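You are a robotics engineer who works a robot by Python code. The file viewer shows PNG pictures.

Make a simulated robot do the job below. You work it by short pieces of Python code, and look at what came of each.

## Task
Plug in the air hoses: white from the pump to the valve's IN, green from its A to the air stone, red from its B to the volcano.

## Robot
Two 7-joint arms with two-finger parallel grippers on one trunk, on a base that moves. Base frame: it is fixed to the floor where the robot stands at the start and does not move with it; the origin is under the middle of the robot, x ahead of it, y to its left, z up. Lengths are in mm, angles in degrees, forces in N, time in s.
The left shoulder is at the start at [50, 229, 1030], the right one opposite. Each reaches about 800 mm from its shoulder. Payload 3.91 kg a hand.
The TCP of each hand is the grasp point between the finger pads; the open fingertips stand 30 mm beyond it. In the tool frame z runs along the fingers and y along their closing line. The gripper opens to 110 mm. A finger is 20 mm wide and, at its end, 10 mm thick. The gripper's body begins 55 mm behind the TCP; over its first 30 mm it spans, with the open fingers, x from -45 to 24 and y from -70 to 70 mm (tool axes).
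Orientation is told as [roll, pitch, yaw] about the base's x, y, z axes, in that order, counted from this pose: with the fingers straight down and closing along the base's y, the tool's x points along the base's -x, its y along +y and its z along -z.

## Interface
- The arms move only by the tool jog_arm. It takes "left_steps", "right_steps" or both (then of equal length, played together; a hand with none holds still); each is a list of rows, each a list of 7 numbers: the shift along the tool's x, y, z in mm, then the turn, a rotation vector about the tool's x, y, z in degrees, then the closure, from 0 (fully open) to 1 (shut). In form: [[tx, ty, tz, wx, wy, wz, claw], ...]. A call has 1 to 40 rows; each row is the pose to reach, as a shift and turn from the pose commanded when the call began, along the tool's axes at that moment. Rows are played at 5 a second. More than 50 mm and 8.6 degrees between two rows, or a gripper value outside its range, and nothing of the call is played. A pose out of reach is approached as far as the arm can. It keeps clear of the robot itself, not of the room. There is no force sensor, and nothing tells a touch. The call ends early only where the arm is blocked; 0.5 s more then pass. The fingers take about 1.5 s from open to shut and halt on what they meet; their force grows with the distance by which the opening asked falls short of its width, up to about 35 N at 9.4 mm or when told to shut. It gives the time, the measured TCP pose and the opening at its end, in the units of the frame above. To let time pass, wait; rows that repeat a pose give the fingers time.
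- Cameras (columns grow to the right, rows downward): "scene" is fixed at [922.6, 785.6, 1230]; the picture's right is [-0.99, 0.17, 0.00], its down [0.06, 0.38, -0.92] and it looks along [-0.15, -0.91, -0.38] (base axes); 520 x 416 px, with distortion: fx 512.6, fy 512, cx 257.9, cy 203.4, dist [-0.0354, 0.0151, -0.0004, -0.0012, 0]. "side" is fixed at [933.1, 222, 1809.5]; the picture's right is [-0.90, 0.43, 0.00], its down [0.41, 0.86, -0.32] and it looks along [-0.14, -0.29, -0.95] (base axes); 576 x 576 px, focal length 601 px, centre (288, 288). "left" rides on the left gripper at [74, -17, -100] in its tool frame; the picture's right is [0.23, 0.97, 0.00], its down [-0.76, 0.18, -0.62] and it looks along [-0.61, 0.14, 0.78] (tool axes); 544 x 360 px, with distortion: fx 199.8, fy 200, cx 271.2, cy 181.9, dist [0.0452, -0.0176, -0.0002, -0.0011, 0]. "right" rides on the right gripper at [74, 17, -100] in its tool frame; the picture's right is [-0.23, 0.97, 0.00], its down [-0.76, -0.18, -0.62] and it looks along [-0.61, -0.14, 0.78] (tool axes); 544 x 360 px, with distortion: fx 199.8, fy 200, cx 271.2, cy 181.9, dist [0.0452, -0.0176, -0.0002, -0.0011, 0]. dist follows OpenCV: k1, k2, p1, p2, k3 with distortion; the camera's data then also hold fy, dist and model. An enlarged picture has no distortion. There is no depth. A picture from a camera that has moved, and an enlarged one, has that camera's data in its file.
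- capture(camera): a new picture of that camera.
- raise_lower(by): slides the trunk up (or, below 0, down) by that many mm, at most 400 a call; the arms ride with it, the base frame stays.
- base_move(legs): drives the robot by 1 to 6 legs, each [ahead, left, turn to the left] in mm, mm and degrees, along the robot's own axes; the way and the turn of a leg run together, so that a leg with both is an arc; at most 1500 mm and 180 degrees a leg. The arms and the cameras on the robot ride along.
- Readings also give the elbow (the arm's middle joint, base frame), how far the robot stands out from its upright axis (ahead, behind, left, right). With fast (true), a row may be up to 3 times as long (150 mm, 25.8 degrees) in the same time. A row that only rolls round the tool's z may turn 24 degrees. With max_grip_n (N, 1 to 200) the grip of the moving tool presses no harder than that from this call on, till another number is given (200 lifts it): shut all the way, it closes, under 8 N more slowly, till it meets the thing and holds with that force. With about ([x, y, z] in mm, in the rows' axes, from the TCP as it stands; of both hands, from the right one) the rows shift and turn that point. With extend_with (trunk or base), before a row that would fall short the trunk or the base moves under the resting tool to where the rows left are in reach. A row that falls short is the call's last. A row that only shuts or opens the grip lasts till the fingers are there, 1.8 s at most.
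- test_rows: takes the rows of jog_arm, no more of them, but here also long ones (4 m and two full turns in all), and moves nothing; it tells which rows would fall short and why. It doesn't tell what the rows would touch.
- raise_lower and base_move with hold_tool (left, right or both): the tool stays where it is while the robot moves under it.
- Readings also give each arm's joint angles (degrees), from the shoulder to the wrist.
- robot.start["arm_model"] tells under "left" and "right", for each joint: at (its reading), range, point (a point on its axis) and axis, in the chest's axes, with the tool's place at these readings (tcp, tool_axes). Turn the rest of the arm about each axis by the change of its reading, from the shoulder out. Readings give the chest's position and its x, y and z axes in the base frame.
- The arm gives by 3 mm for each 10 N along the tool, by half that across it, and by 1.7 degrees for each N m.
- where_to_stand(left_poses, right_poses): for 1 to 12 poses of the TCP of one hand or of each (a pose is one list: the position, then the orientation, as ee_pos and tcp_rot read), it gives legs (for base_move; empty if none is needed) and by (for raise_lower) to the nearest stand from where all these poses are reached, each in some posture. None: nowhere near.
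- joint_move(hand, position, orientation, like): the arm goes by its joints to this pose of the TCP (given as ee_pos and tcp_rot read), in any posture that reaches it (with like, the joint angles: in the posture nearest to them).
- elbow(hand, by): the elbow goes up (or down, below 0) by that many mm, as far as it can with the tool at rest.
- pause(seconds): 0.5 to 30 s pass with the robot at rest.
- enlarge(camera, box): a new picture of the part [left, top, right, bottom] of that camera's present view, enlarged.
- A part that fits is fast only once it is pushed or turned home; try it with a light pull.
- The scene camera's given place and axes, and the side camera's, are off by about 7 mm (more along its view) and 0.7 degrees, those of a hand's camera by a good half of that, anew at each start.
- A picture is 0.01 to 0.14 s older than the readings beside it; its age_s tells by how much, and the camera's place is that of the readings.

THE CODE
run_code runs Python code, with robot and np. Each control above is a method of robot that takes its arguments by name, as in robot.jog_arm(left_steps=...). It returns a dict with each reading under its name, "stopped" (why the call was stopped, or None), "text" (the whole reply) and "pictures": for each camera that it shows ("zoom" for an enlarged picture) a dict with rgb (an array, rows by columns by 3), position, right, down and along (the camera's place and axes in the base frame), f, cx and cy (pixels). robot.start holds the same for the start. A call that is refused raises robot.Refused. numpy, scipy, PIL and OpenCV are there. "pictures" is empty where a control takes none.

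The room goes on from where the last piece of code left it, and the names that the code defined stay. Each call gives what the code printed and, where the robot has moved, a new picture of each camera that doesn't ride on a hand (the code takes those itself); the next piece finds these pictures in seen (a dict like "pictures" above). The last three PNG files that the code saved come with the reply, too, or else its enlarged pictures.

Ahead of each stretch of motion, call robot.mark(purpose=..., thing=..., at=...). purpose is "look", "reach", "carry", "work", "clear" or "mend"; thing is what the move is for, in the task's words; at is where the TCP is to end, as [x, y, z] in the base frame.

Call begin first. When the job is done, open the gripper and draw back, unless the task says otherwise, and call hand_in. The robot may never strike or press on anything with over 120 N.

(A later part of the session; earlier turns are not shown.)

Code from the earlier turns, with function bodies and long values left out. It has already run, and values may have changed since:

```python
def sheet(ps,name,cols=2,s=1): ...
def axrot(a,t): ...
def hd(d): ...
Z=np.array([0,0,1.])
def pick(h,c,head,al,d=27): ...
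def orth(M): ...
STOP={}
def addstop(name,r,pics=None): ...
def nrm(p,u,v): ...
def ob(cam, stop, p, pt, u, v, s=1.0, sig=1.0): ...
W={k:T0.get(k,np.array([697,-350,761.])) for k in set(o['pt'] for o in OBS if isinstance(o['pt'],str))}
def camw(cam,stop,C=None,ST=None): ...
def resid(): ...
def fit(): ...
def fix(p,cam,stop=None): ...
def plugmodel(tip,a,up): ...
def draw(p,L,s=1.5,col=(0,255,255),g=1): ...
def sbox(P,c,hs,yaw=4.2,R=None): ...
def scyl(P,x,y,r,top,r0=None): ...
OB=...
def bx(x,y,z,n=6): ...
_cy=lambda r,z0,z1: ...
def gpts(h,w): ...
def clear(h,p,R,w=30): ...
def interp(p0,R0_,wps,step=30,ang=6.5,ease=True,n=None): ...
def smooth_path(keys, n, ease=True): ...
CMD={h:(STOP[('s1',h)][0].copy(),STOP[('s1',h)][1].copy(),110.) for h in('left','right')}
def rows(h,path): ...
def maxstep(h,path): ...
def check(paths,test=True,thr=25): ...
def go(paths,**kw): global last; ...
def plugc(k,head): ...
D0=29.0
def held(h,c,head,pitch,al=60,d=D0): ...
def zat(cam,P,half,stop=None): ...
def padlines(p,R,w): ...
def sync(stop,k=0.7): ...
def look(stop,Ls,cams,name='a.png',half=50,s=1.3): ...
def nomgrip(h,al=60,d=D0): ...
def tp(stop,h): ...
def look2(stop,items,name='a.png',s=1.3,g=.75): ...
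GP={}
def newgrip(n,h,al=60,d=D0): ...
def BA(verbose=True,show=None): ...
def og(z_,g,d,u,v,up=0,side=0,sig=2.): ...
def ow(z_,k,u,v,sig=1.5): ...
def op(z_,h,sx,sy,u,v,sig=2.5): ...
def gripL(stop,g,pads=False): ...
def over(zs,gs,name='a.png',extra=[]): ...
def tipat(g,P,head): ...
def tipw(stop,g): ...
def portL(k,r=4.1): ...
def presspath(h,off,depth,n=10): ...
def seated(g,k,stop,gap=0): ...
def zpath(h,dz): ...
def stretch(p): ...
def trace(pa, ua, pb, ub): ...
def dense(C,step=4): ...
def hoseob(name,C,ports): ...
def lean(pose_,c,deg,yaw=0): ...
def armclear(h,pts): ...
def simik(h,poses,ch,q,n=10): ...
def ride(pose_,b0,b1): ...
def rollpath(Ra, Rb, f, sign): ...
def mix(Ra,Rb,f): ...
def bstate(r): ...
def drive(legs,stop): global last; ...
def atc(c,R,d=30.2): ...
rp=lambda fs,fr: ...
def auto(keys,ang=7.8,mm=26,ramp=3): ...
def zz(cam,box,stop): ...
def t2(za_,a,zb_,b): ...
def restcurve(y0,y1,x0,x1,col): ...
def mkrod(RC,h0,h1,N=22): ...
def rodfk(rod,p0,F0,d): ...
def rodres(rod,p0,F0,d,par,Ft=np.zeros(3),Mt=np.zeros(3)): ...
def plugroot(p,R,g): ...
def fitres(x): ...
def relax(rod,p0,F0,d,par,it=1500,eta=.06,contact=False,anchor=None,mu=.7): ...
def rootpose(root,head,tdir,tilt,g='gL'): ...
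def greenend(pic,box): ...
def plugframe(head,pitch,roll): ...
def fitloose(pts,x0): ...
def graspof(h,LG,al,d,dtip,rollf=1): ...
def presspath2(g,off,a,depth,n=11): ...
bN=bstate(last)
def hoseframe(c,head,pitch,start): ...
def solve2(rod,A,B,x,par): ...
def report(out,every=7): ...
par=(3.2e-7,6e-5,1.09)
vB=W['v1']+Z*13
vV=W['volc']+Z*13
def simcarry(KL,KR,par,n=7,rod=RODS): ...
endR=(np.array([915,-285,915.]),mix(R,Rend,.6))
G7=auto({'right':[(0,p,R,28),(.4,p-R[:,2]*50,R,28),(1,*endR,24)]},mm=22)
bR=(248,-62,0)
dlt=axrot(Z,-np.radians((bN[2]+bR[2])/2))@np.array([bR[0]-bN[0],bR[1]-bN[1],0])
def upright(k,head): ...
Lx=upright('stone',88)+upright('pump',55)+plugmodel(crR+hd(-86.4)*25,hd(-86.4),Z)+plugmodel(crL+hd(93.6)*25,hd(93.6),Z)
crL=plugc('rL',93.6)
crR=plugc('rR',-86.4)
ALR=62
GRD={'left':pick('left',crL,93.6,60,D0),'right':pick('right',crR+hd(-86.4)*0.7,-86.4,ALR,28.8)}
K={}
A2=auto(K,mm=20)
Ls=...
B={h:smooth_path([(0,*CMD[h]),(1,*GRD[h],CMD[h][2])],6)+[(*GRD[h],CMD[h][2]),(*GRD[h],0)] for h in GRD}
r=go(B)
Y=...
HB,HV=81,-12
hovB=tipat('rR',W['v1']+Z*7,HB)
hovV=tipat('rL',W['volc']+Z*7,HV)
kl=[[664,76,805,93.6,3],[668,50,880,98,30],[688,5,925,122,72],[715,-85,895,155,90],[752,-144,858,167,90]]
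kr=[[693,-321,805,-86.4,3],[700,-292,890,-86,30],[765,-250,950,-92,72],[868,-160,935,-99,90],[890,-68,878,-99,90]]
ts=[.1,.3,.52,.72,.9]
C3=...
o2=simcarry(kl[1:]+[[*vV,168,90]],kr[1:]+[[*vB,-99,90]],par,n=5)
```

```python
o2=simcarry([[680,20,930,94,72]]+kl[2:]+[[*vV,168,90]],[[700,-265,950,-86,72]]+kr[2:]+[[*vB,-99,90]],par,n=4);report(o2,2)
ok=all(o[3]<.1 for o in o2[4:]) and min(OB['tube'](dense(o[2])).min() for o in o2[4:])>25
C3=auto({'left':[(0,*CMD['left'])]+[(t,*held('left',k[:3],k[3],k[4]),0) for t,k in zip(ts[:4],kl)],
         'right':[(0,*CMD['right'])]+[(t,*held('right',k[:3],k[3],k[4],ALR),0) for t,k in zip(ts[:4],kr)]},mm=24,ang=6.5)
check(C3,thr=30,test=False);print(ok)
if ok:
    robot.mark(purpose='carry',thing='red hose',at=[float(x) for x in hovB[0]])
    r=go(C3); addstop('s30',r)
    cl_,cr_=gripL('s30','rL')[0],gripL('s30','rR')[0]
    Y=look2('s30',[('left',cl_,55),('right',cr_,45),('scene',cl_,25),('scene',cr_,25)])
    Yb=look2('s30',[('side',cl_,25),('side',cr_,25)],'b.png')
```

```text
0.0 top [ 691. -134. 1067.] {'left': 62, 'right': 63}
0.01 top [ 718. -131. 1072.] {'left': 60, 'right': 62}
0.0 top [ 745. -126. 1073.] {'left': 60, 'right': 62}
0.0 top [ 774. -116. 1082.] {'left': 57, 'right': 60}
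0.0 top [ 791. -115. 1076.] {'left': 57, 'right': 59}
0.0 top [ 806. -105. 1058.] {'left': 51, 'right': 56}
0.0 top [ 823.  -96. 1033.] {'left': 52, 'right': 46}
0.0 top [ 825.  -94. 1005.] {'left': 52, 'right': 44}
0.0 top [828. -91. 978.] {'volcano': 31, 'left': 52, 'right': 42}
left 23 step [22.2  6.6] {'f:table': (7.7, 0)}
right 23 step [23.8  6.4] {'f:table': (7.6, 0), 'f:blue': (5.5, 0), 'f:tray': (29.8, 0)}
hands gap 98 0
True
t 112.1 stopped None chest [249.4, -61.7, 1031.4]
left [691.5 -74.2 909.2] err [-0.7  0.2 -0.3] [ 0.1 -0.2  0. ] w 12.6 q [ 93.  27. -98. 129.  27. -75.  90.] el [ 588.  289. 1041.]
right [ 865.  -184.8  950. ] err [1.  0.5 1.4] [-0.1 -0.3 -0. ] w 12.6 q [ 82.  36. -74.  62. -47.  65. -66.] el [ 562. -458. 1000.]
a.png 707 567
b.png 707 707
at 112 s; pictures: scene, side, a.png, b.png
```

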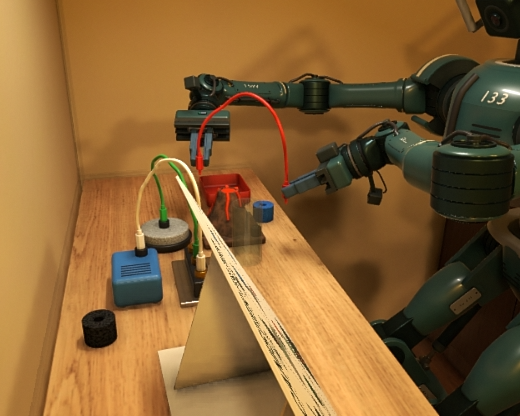

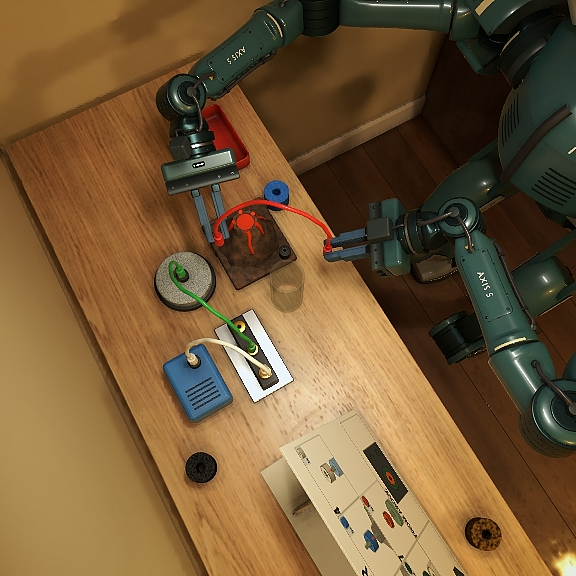

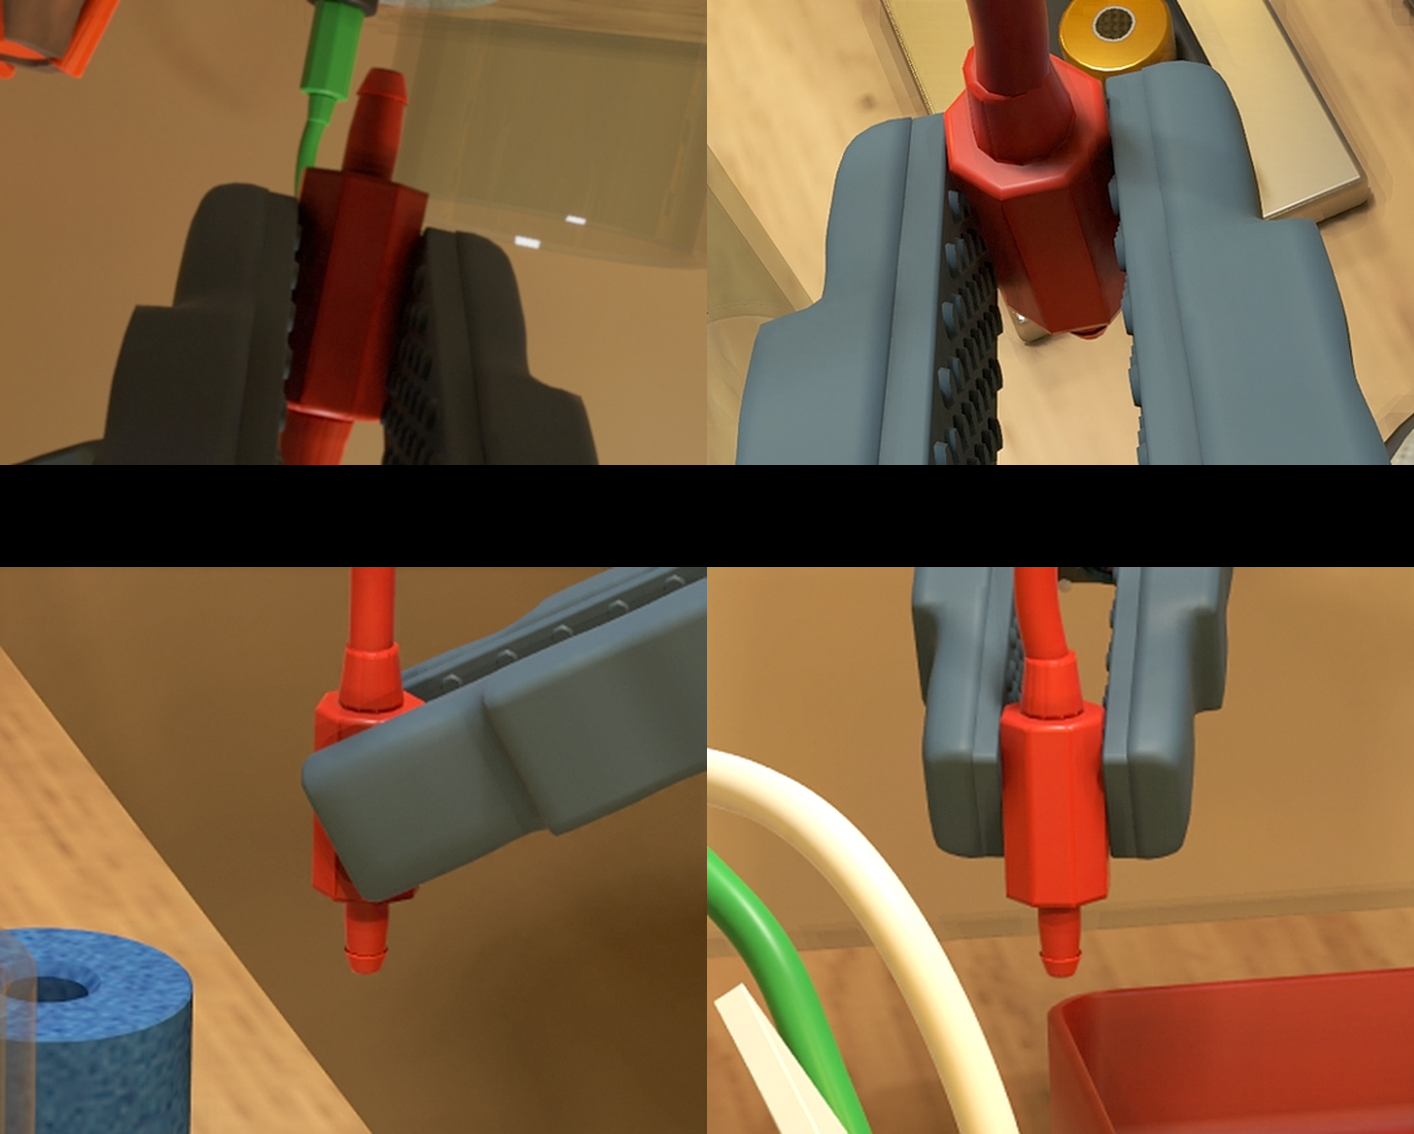

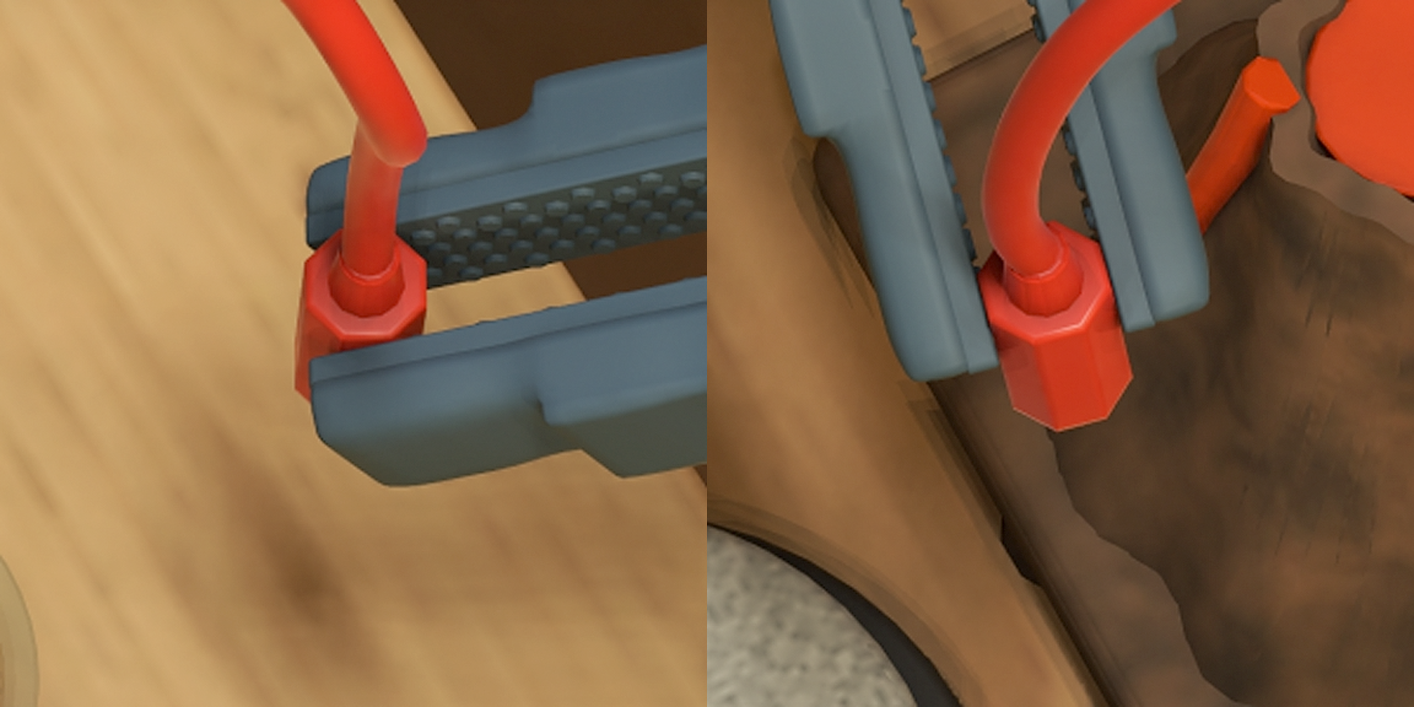

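```python
og(Y[0],'rL',0,386,71);og(Y[0],'rL',12,366,181,sig=3);og(Y[2],'rL',0,364,968-567,sig=3);og(Y[2],'rL',46,373,648-567,sig=3);og(Yb[0],'rL',38,367,286,sig=3)
og(Y[1],'rR',38,1036-707,194,up=7,sig=3);og(Y[1],'rR',12,1079-707,328,up=7);ow(Y[1],'v1',1113.5-707,24)
og(Y[3],'rR',0,1060-707,971-567,sig=3);og(Y[3],'rR',12,1049-707,908-567,up=-7,sig=3);og(Y[3],'rR',46,1051-707,654-567,sig=3)
og(Yb[1],'rR',38,1047-707,285,sig=3);og(Yb[1],'rR',12,1083-707,424,up=-7,sig=3)
BA(show=['rL','rR','v1','volc'])
sync('s30',.5)
hovB=tipat('rR',W['v1']+Z*6,HB);hovV=tipat('rL',W['volc']+Z*6,HV)
C4=auto({'left':[(0,*CMD['left']),(.4,*tipat('rL',[728,-128,855],-18),0),(.8,*tipat('rL',W['volc']+[-4,1,25],HV),0),(1,*hovV,0)],
         'right':[(0,*CMD['right']),(.4,*tipat('rR',[884,-100,885],HB),0),(.8,*tipat('rR',W['v1']+[-1,-6,27],HB),0),(1,*hovB,0)]},mm=16)
check(C4,thr=35)
```

```text
cost 122.8 n 296
grip rL [-0.5  1.  -0.2 -0.   0.4  0.2] sd [0.2 0.6 0.2 3.  0.6 0.7]
grip rR [ 0.8  0.5 -0.1  1.7 -0.2  0.2] sd [0.4 0.4 0.2 1.5 0.4 0.6]
v1 [892.3 -52.1 811.2] [0.2 0.3 0.3]
volc [ 759.3 -152.7  793.1] [0.3 0.3 0.4]
sync left [ 0.3  0.1 -0.9]
sync right [ 1.1 -1.  -0.5]
left 13 step [12.9  1.7] {'f:tube': (31.9, 12), 'f:volcano': (21.4, 12)}
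right 13 step [14.8  0.1] {'f:valve': (21.9, 12), 'f:green': (34.3, 12), 'f:plug_v2': (32.5, 12), 'b:tube': (24.6, 12), 'b:volcano': (26.8, 12), 'b:green': (19.9, 12)}
hands gap 64 12
every row is in reach
at 112 s; pictures: scene, side
```

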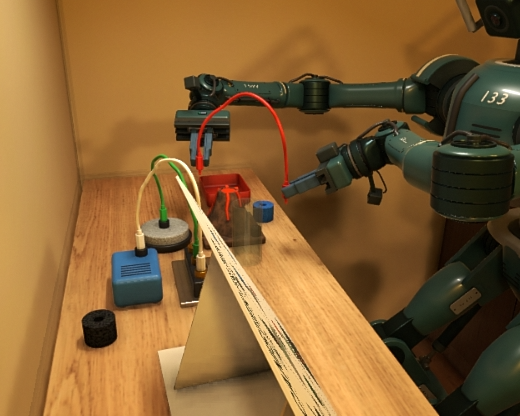

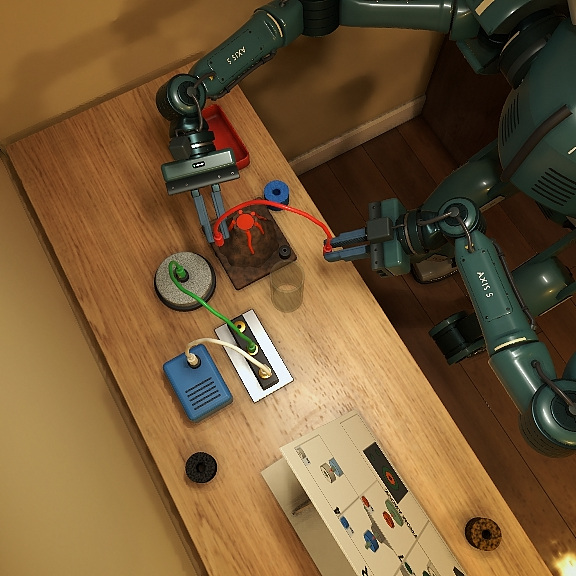

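```python
robot.mark(purpose='carry',thing='red hose',at=[float(x) for x in hovB[0]])
r=go(C4); addstop('s31',r)
Y=look2('s31',[('left',W['volc']+Z*10,45),('right',W['v1']+Z*18,45),('scene',W['volc']+Z*10,25),('scene',W['v1']+Z*15,25)])
Yb=look2('s31',[('side',W['volc']+Z*20,25),('side',W['v1']+Z*20,25)],'b.png')
```

```text
t 115.1 stopped None chest [251.4, -61.6, 1029.1]
left [ 736.7 -146.9  837.9] err [ 1.1  0.7 -0.1] [-0.   0.2  0. ] w 12.6 q [  84.    6. -103.  105.   20.  -83.   99.] el [611. 180. 996.]
right [887.2 -77.2 855.1] err [-1.  -0.4 -0.9] [ 0.  -0.  -0.1] w 12.6 q [ 75.  19. -75.  50. -51.  56. -71.] el [ 592. -369.  957.]
a.png 707 567
b.png 707 707
at 115 s; pictures: scene, side, a.png, b.png
```

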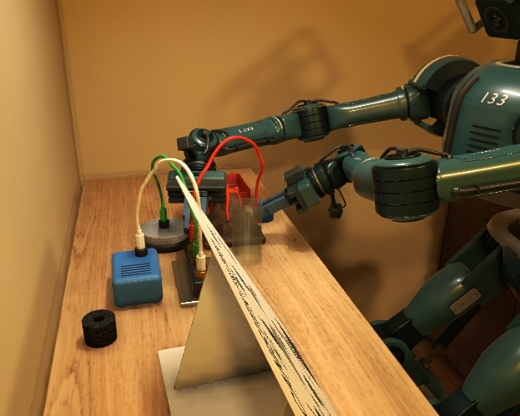

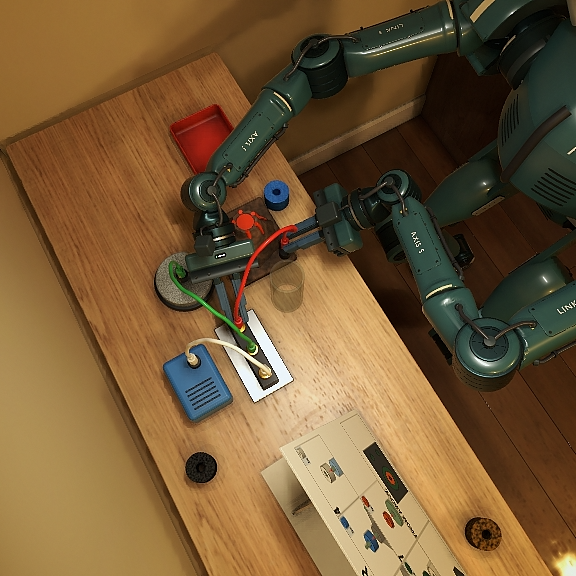

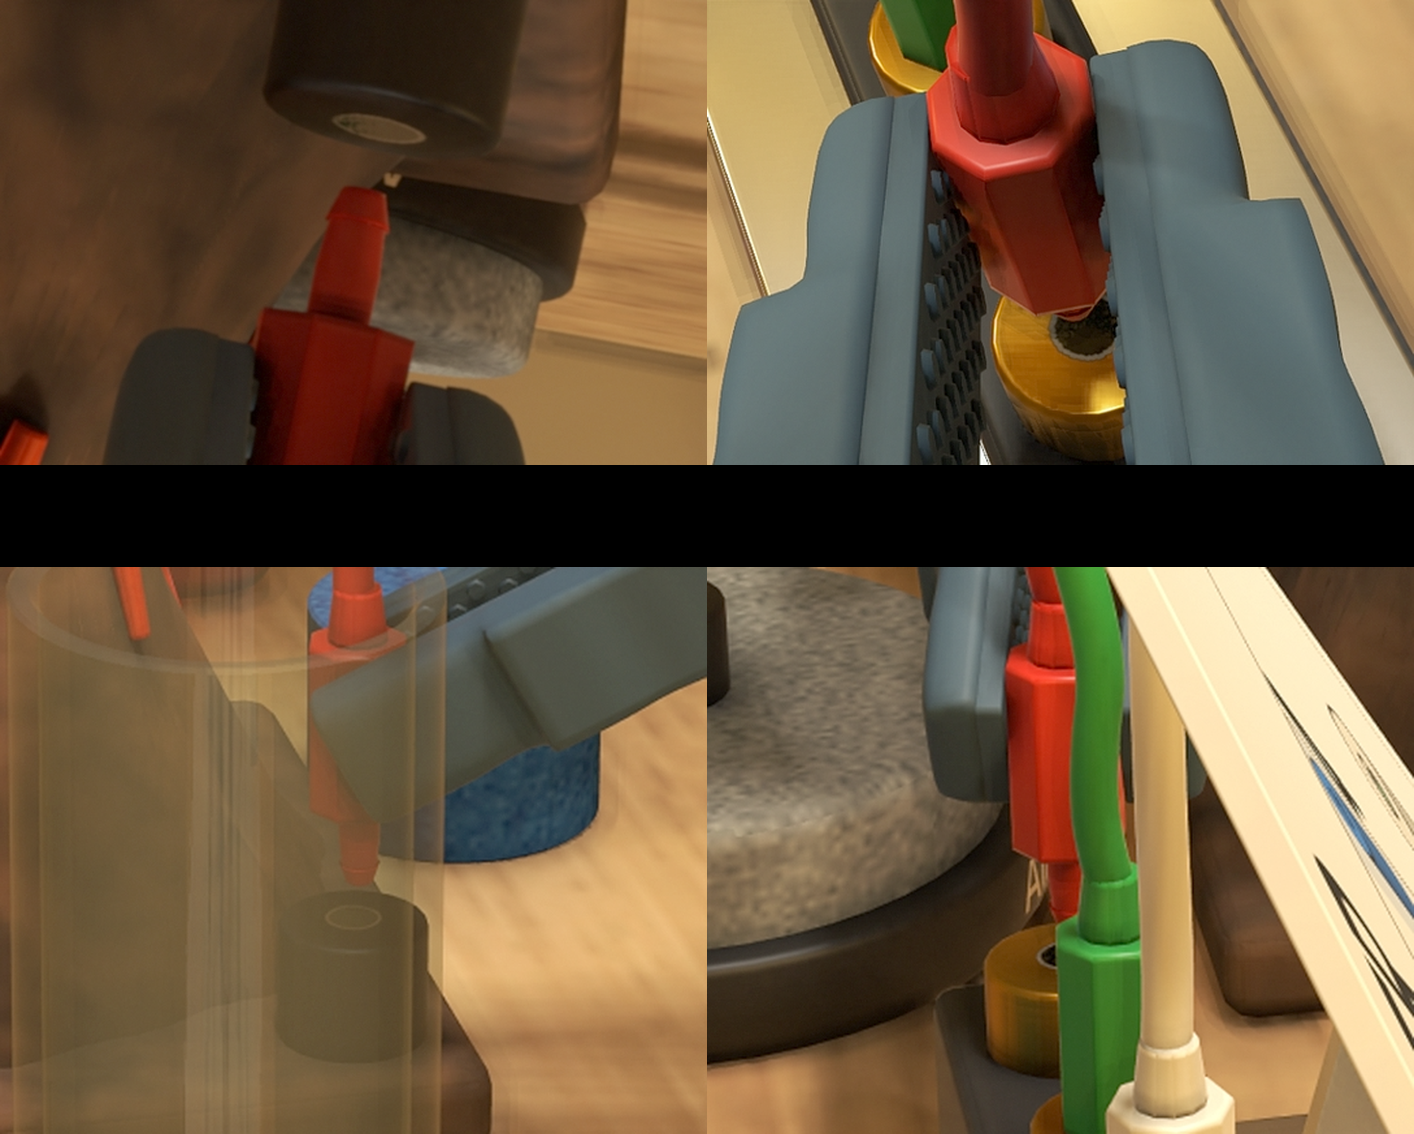

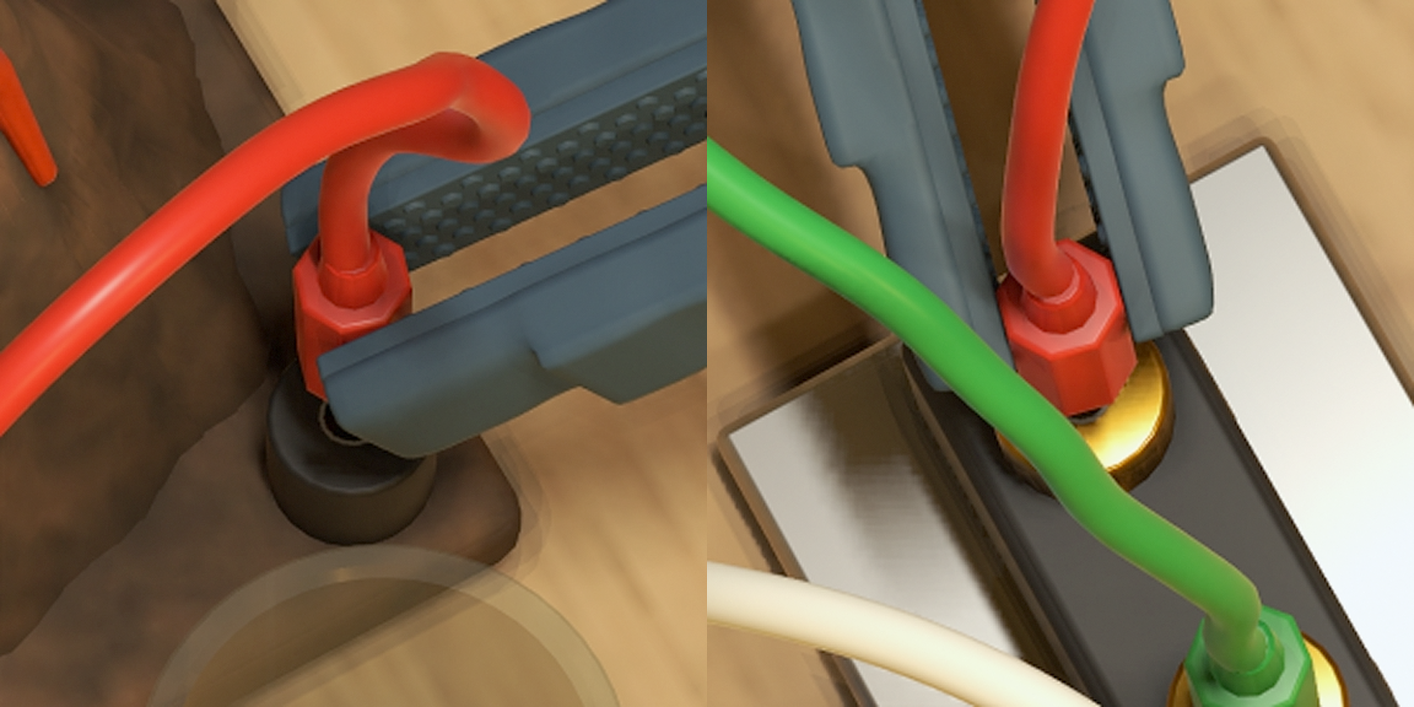

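```python
ow(Y[0],'volc',379.5,128.5);og(Y[0],'rL',0,363,191);og(Y[0],'rL',12,336,324,sig=3)
ow(Y[2],'volc',353.5,917-567);og(Y[2],'rL',0,358,878-567,sig=3);og(Y[2],'rL',46,357,591-567,sig=3)
og(Yb[0],'rL',38,353,283,sig=3);ow(Yb[0],'volc',349,416,sig=3)
ow(Y[1],'v1',1085-707,328,sig=3);og(Y[1],'rR',38,1020-707,175,up=7,sig=3);og(Y[1],'rR',12,1062-707,310,up=7)
og(Y[3],'rR',12,1058-707,863-567,up=-7,sig=4);og(Yb[1],'rR',38,1057-707,300,sig=3);og(Yb[1],'rR',12,1091-707,408,up=-7,sig=3)
BA(show=['rL','rR','v1','volc'])
OF={}
for g,k in(('rL','volc'),('rR','v1')):
    t,a=tipw('s31',g);OF[g]=(t-W[k],a);print(g,t-W[k],np.degrees(a[:2]))
over(Y,['rL','rR'],extra=portL('v1')+portL('volc'))
```

```text
cost 149.3 n 324
grip rL [-0.5  1.5 -0.3 -0.   0.7  0.3] sd [0.2 0.4 0.2 3.  0.5 0.5]
grip rR [ 1.1  0.2  0.   1.3 -0.4  0. ] sd [0.4 0.3 0.2 1.2 0.3 0.5]
v1 [892.3 -52.3 811.1] [0.2 0.2 0.3]
volc [ 759.4 -152.6  793.4] [0.2 0.2 0.3]
rL [-0.4 -0.3  5.6] [-0.4 -0.4]
rR [-0.6  0.6  4.8] [-0.2  0.3]
a.png 707 567
at 115 s; pictures: a.png
```

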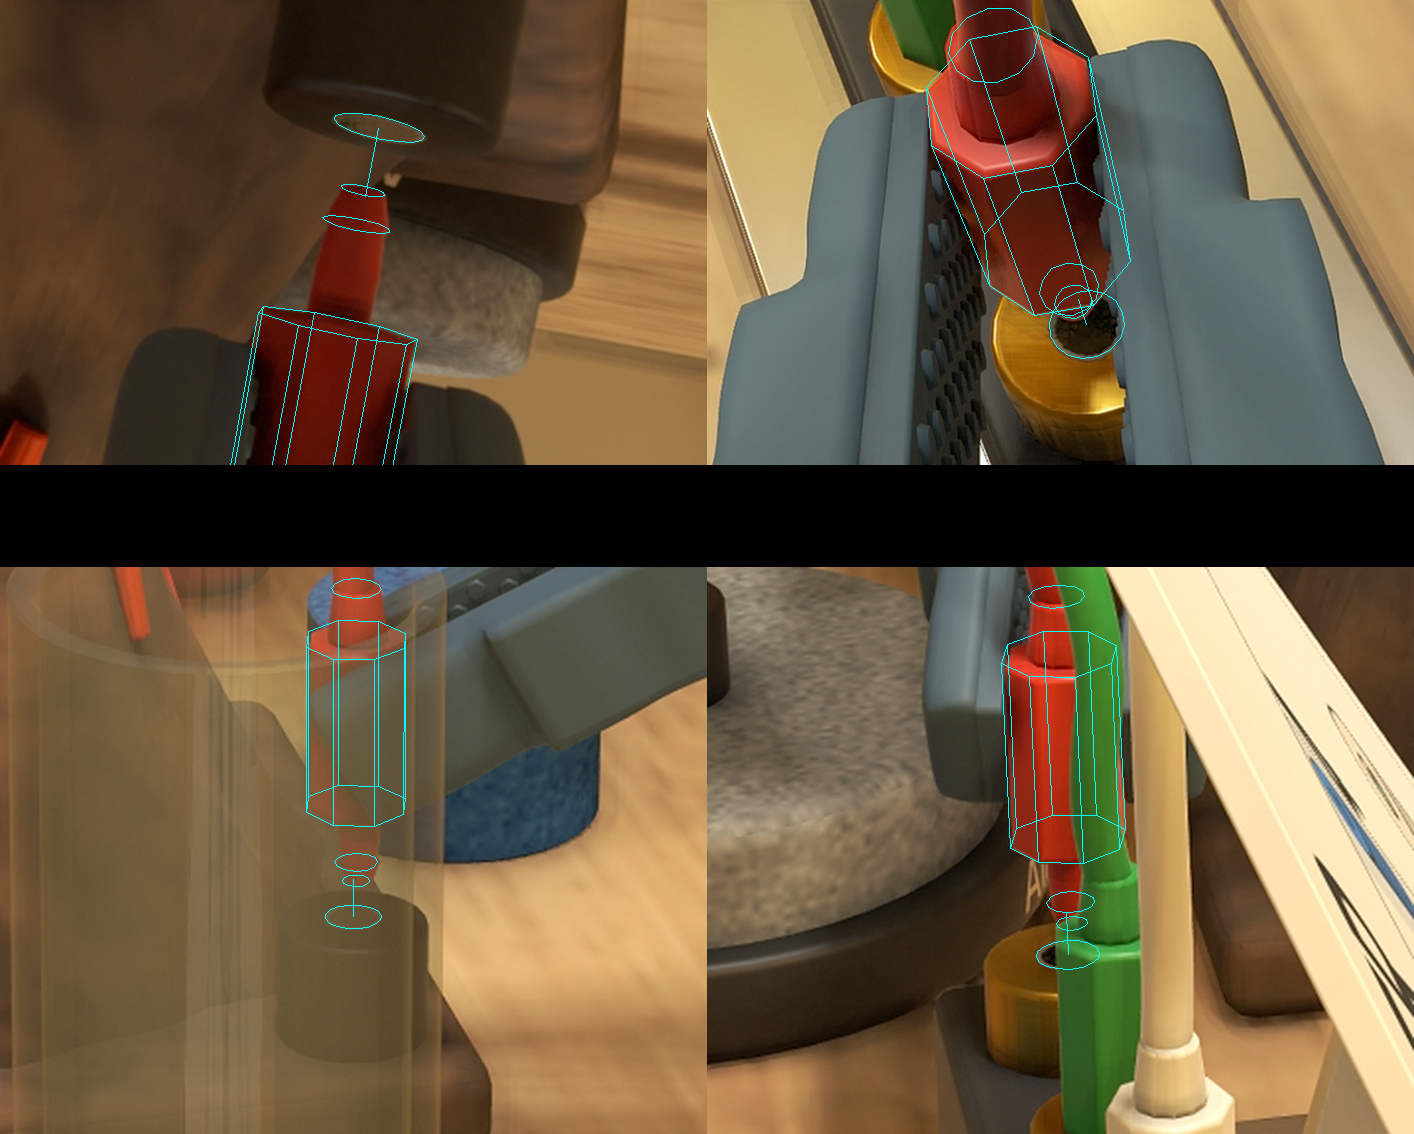

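```python
P4={'left':presspath2('rL',*OF['rL'],19,13),'right':presspath2('rR',*OF['rR'],19,13)}
for h in P4: P4[h].append(P4[h][-1])
robot.mark(purpose='work',thing='red hose plugs into B and the volcano',at=[float(x) for x in P4['right'][-1][0]])
r=go(P4); addstop('s32',r)
for g,k in(('rL','volc'),('rR','v1')): print(g,tipw('s32',g)[0]-W[k])
def seats(stop,name): return look2(stop,[('left',W['volc']+Z*3,25),('right',W['v1']+Z*8,35),('scene',W['volc']+Z*6,15),('scene',W['v1']+Z*8,15)],name,g=.6)
Ya=seats('s32','a.png')
```

```text
t 118.3 stopped None chest [249.5, -61.0, 1032.2]
left [ 735.4 -146.7  821.2] err [-0.4  0.8  7.9] [-0.3 -0.9  0.1] w 12.6 q [  82.    5. -105.  103.   16.  -82.  101.] el [609. 177. 984.]
right [888.2 -76.5 838.4] err [-0.5  0.7  6.1] [ 0.6 -0.  -0. ] w 12.6 q [ 73.  17. -74.  47. -50.  56. -75.] el [ 588. -365.  947.]
rL [  0.7   0.6 -11.7]
rR [  0.1   0.6 -12.2]
a.png 707 567
at 118 s; pictures: scene, side, a.png
```

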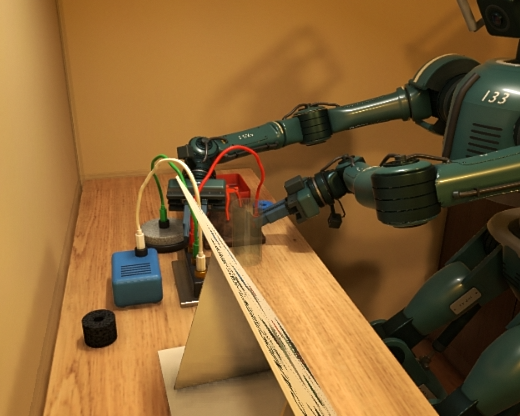

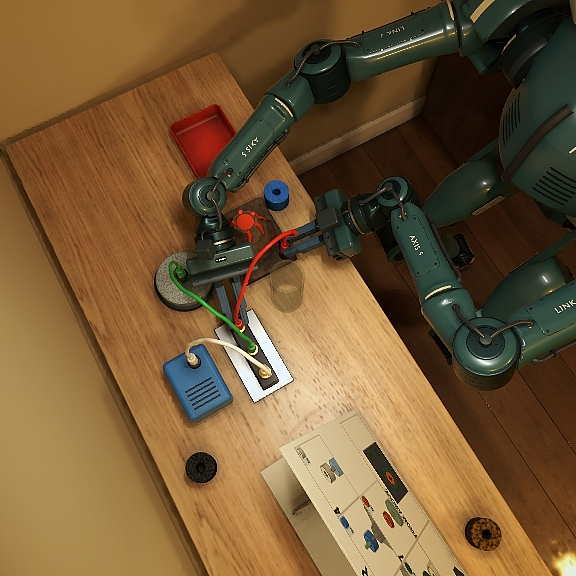

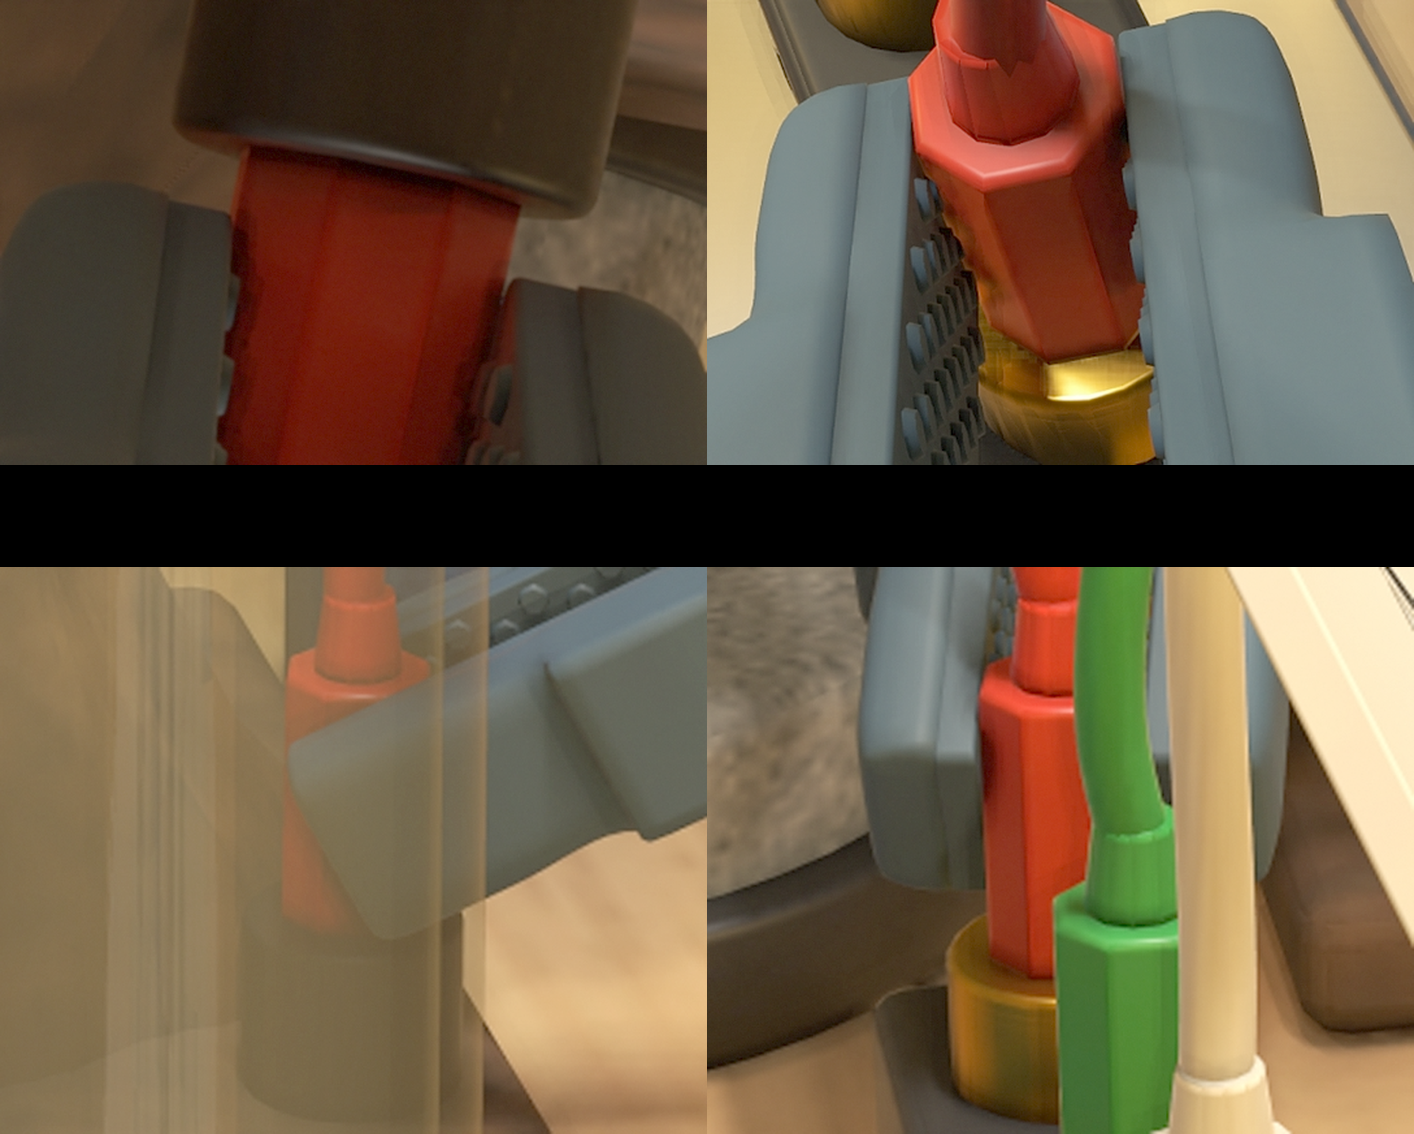

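```python
robot.mark(purpose='work',thing='light pull on the red hose plugs',at=[float(x) for x in CMD['right'][0]+Z*9.2])
r=go({'left':zpath('left',[3,6,7.5,8.7,9.4,9.4]),'right':zpath('right',[3,6,7.5,8.5,9.2,9.2])}); addstop('s33',r)
for g,k in(('rL','volc'),('rR','v1')): print(g,tipw('s33',g)[0]-W[k])
Yb=seats('s33','a.png')
```

```text
t 119.7 stopped None chest [250.3, -61.4, 1031.0]
left [ 736.4 -147.7  820.5] err [ 0.6 -0.2 -2.2] [ 0.   0.4 -0.3] w 12.6 q [  82.    5. -104.  104.   18.  -82.  100.] el [607. 178. 986.]
right [887.8 -73.7 840.8] err [-0.9  3.5 -0.7] [-0.3  0.4  0.1] w 12.6 q [ 74.  18. -75.  48. -51.  56. -73.] el [ 590. -367.  951.]
rL [  0.2  -0.2 -11.7]
rR [-0.6  1.6 -9.9]
a.png 707 567
at 120 s; pictures: scene, side, a.png
```

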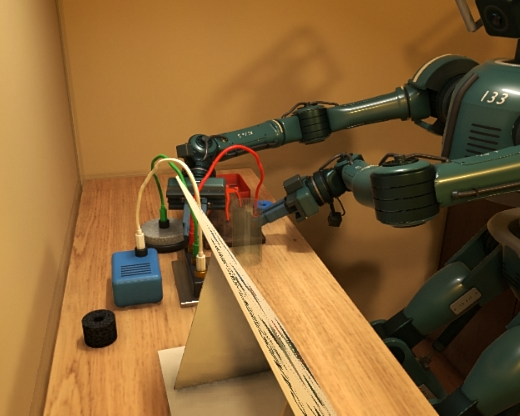

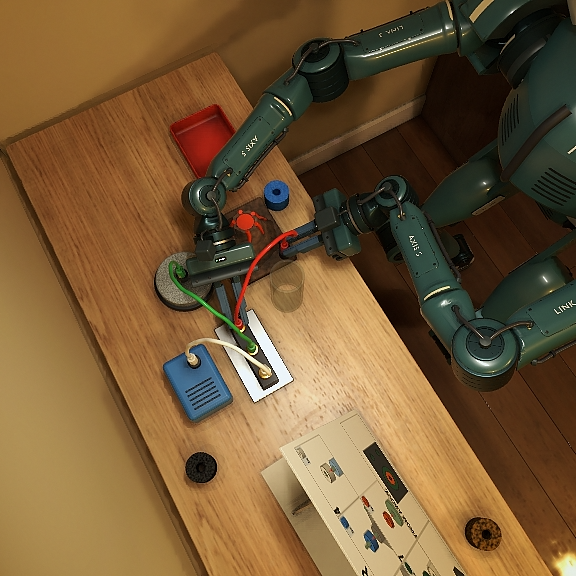

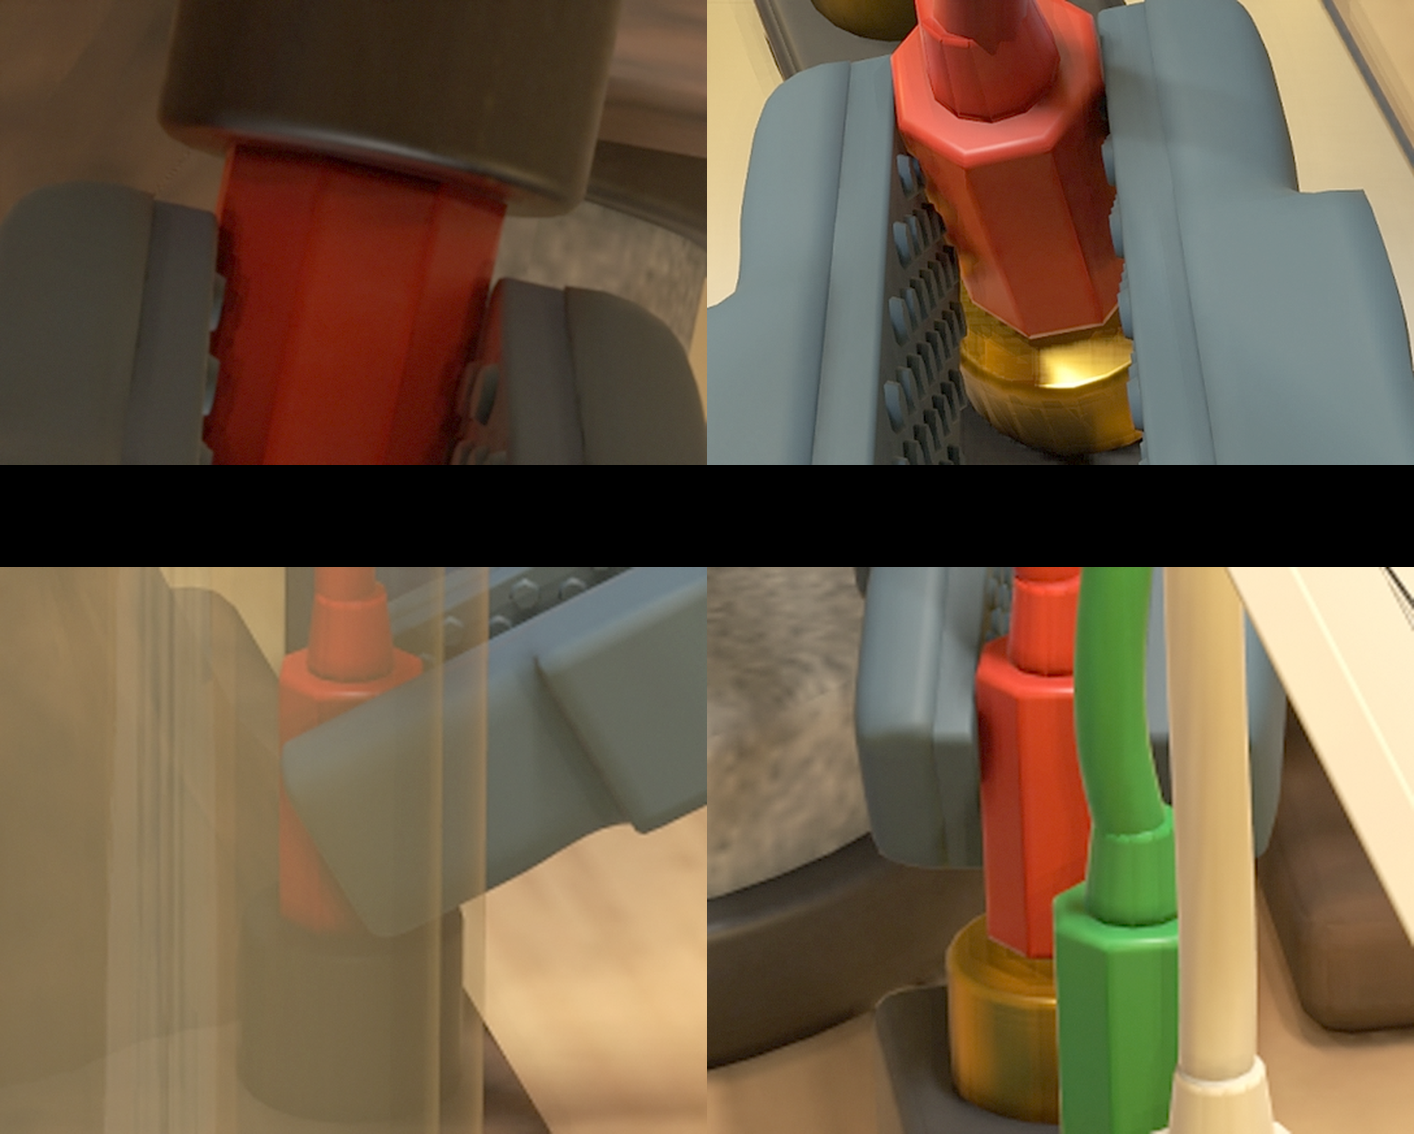

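```python
pl,Rl,_=CMD['left']
Lp=auto({'left':[(0,pl,Rl,30),(.45,pl-Rl[:,2]*55,Rl,30),(1,np.array([630,-40,915.]),axrot(Z,np.radians(-12))@Rl,30)]},mm=22)['left']
Lp=[(pl,Rl,30)]+Lp;n=len(Lp)
s_=np.clip((np.arange(n))/(n-3),0,1);Rp_=zpath('right',list(16*(3*s_**2-2*s_**3)))
Q={'left':Lp,'right':Rp_};check(Q,thr=20)
robot.mark(purpose='work',thing='red plug: lift clear of B and press home again (left hand lets go of the volcano plug)',at=[float(x) for x in Rp_[-1][0]])
r=go(Q); addstop('s34',r);print(tipw('s34','rR')[0]-W['v1'])
Y=look2('s34',[('right',W['v1']+Z*18,45),('scene',W['v1']+Z*15,25),('side',W['v1']+Z*20,25),('scene',W['volc']+Z*15,22)])
```

```text
left 13 step [20.3  2.1] {'f:volcano': (7.5, 0)}
right 13 step [2.4 0. ] {'f:valve': (7.3, 0), 'b:volcano': (18.3, 0), 'b:green': (18.1, 1)}
hands gap 63 0
every row is in reach
t 123.3 stopped None chest [250.2, -60.5, 1033.1]
left [629.9 -40.1 916.4] err [-0.1 -0.1  1.4] [-0.1 -0.  -0.2] w 29.8 q [ 93.  31. -99. 144.  25. -86.  94.] el [ 579.  313. 1044.]
right [889.5 -75.8 858.2] err [0.8 1.4 0.7] [-0.1  0.2 -0.1] w 12.6 q [ 75.  18. -75.  49. -51.  56. -71.] el [ 590. -370.  960.]
[1.3 0.2 8.1]
a.png 707 707
at 123 s; pictures: scene, side, a.png
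```

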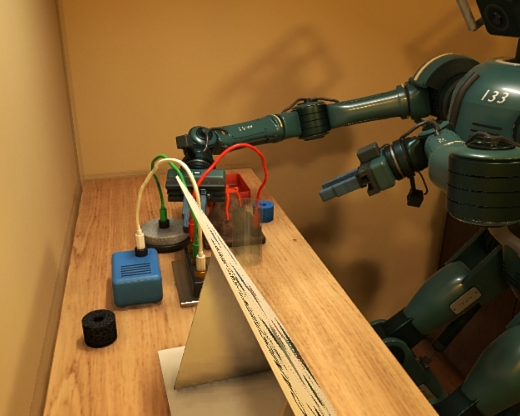

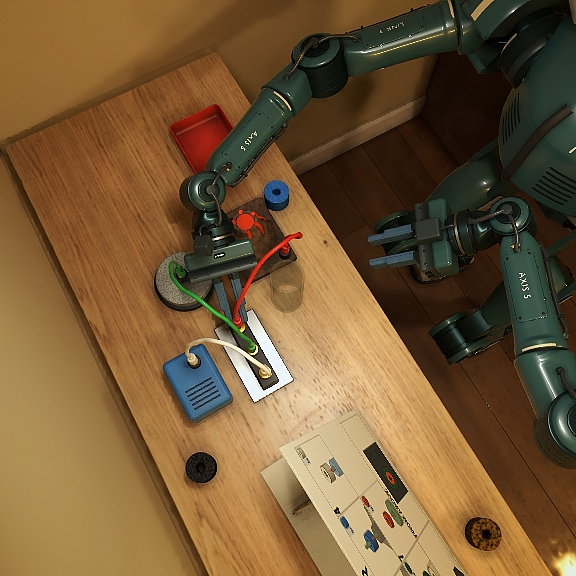

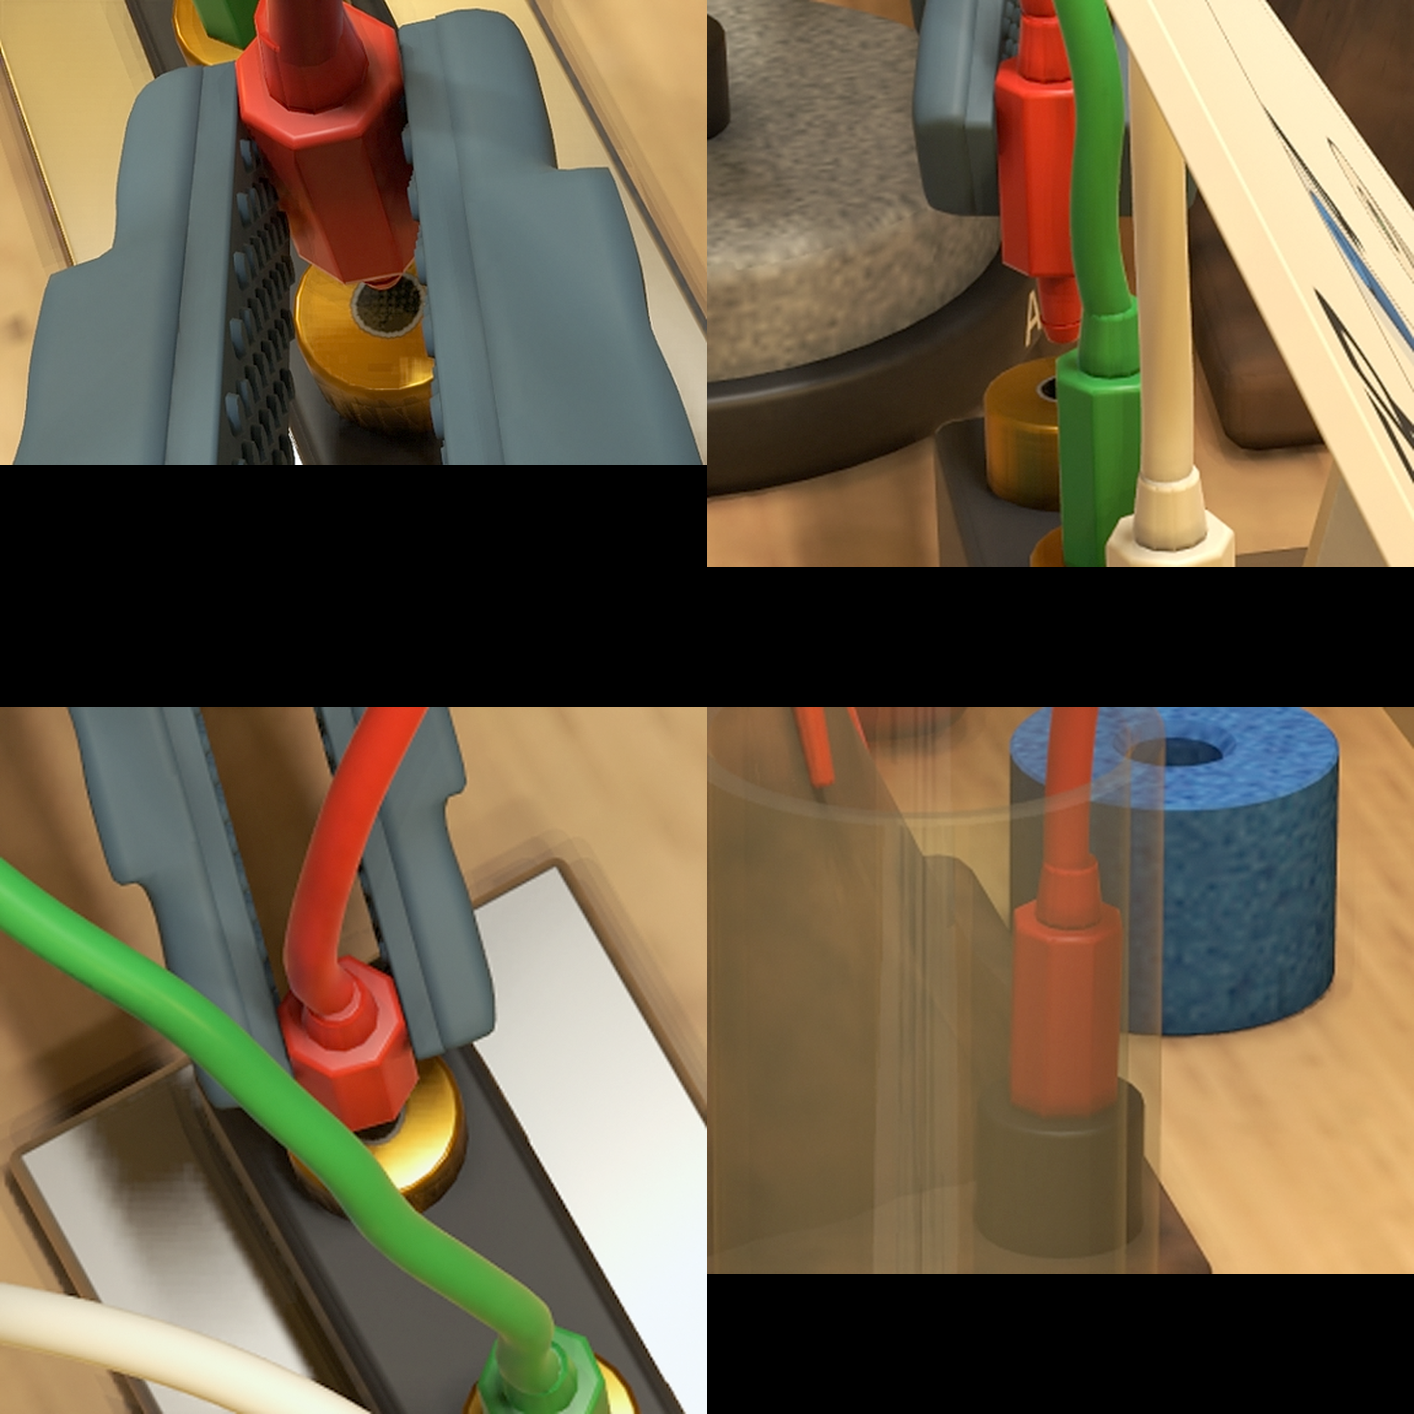

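```python
ow(Y[0],'v1',388,306,sig=3);og(Y[0],'rR',38,329,143,up=7,sig=3);og(Y[0],'rR',12,371,278,up=7)
og(Y[1],'rR',0,1062-707,337,sig=3);og(Y[2],'rR',38,340,1011-707,sig=3);og(Y[2],'rR',12,376,1121-707,up=-7,sig=3)
BA(show=['rR','v1'])
off,a=tipw('s34','rR');off=off-W['v1'];print(off,np.degrees(a[:2]))
P5={'right':presspath2('rR',off,a,19.5,13)};P5['right'].append(P5['right'][-1])
robot.mark(purpose='work',thing='red hose plug into B',at=[float(x) for x in P5['right'][-1][0]])
r=go(P5); addstop('s35',r);print(tipw('s35','rR')[0]-W['v1'])
Ya=look2('s35',[('right',W['v1']+Z*8,35),('scene',W['v1']+Z*8,15)],'a.png',g=.6)
```

```text
cost 163.7 n 336
grip rR [ 1.1  0.1  0.2  0.  -0.4 -0.2] sd [0.3 0.2 0.2 1.  0.3 0.4]
v1 [892.4 -52.3 811.1] [0.2 0.2 0.3]
[0.3 0.3 8. ] [-0.2  0. ]
t 126.4 stopped None chest [250.0, -61.4, 1033.8]
left [630.1 -39.9 915.1] err [0.1 0.1 0.1] [-0.1 -0.  -0.1] w 29.8 q [ 93.  31. -99. 144.  25. -86.  94.] el [ 576.  310. 1044.]
right [886.7 -76.4 838.5] err [-1.6  1.1  8.5] [ 0.8 -0.4  0. ] w 12.6 q [ 72.  18. -74.  48. -51.  56. -75.] el [ 588. -367.  950.]
[ -0.8   0.9 -12.3]
a.png 707 567
at 126 s; pictures: scene, side, a.png
```

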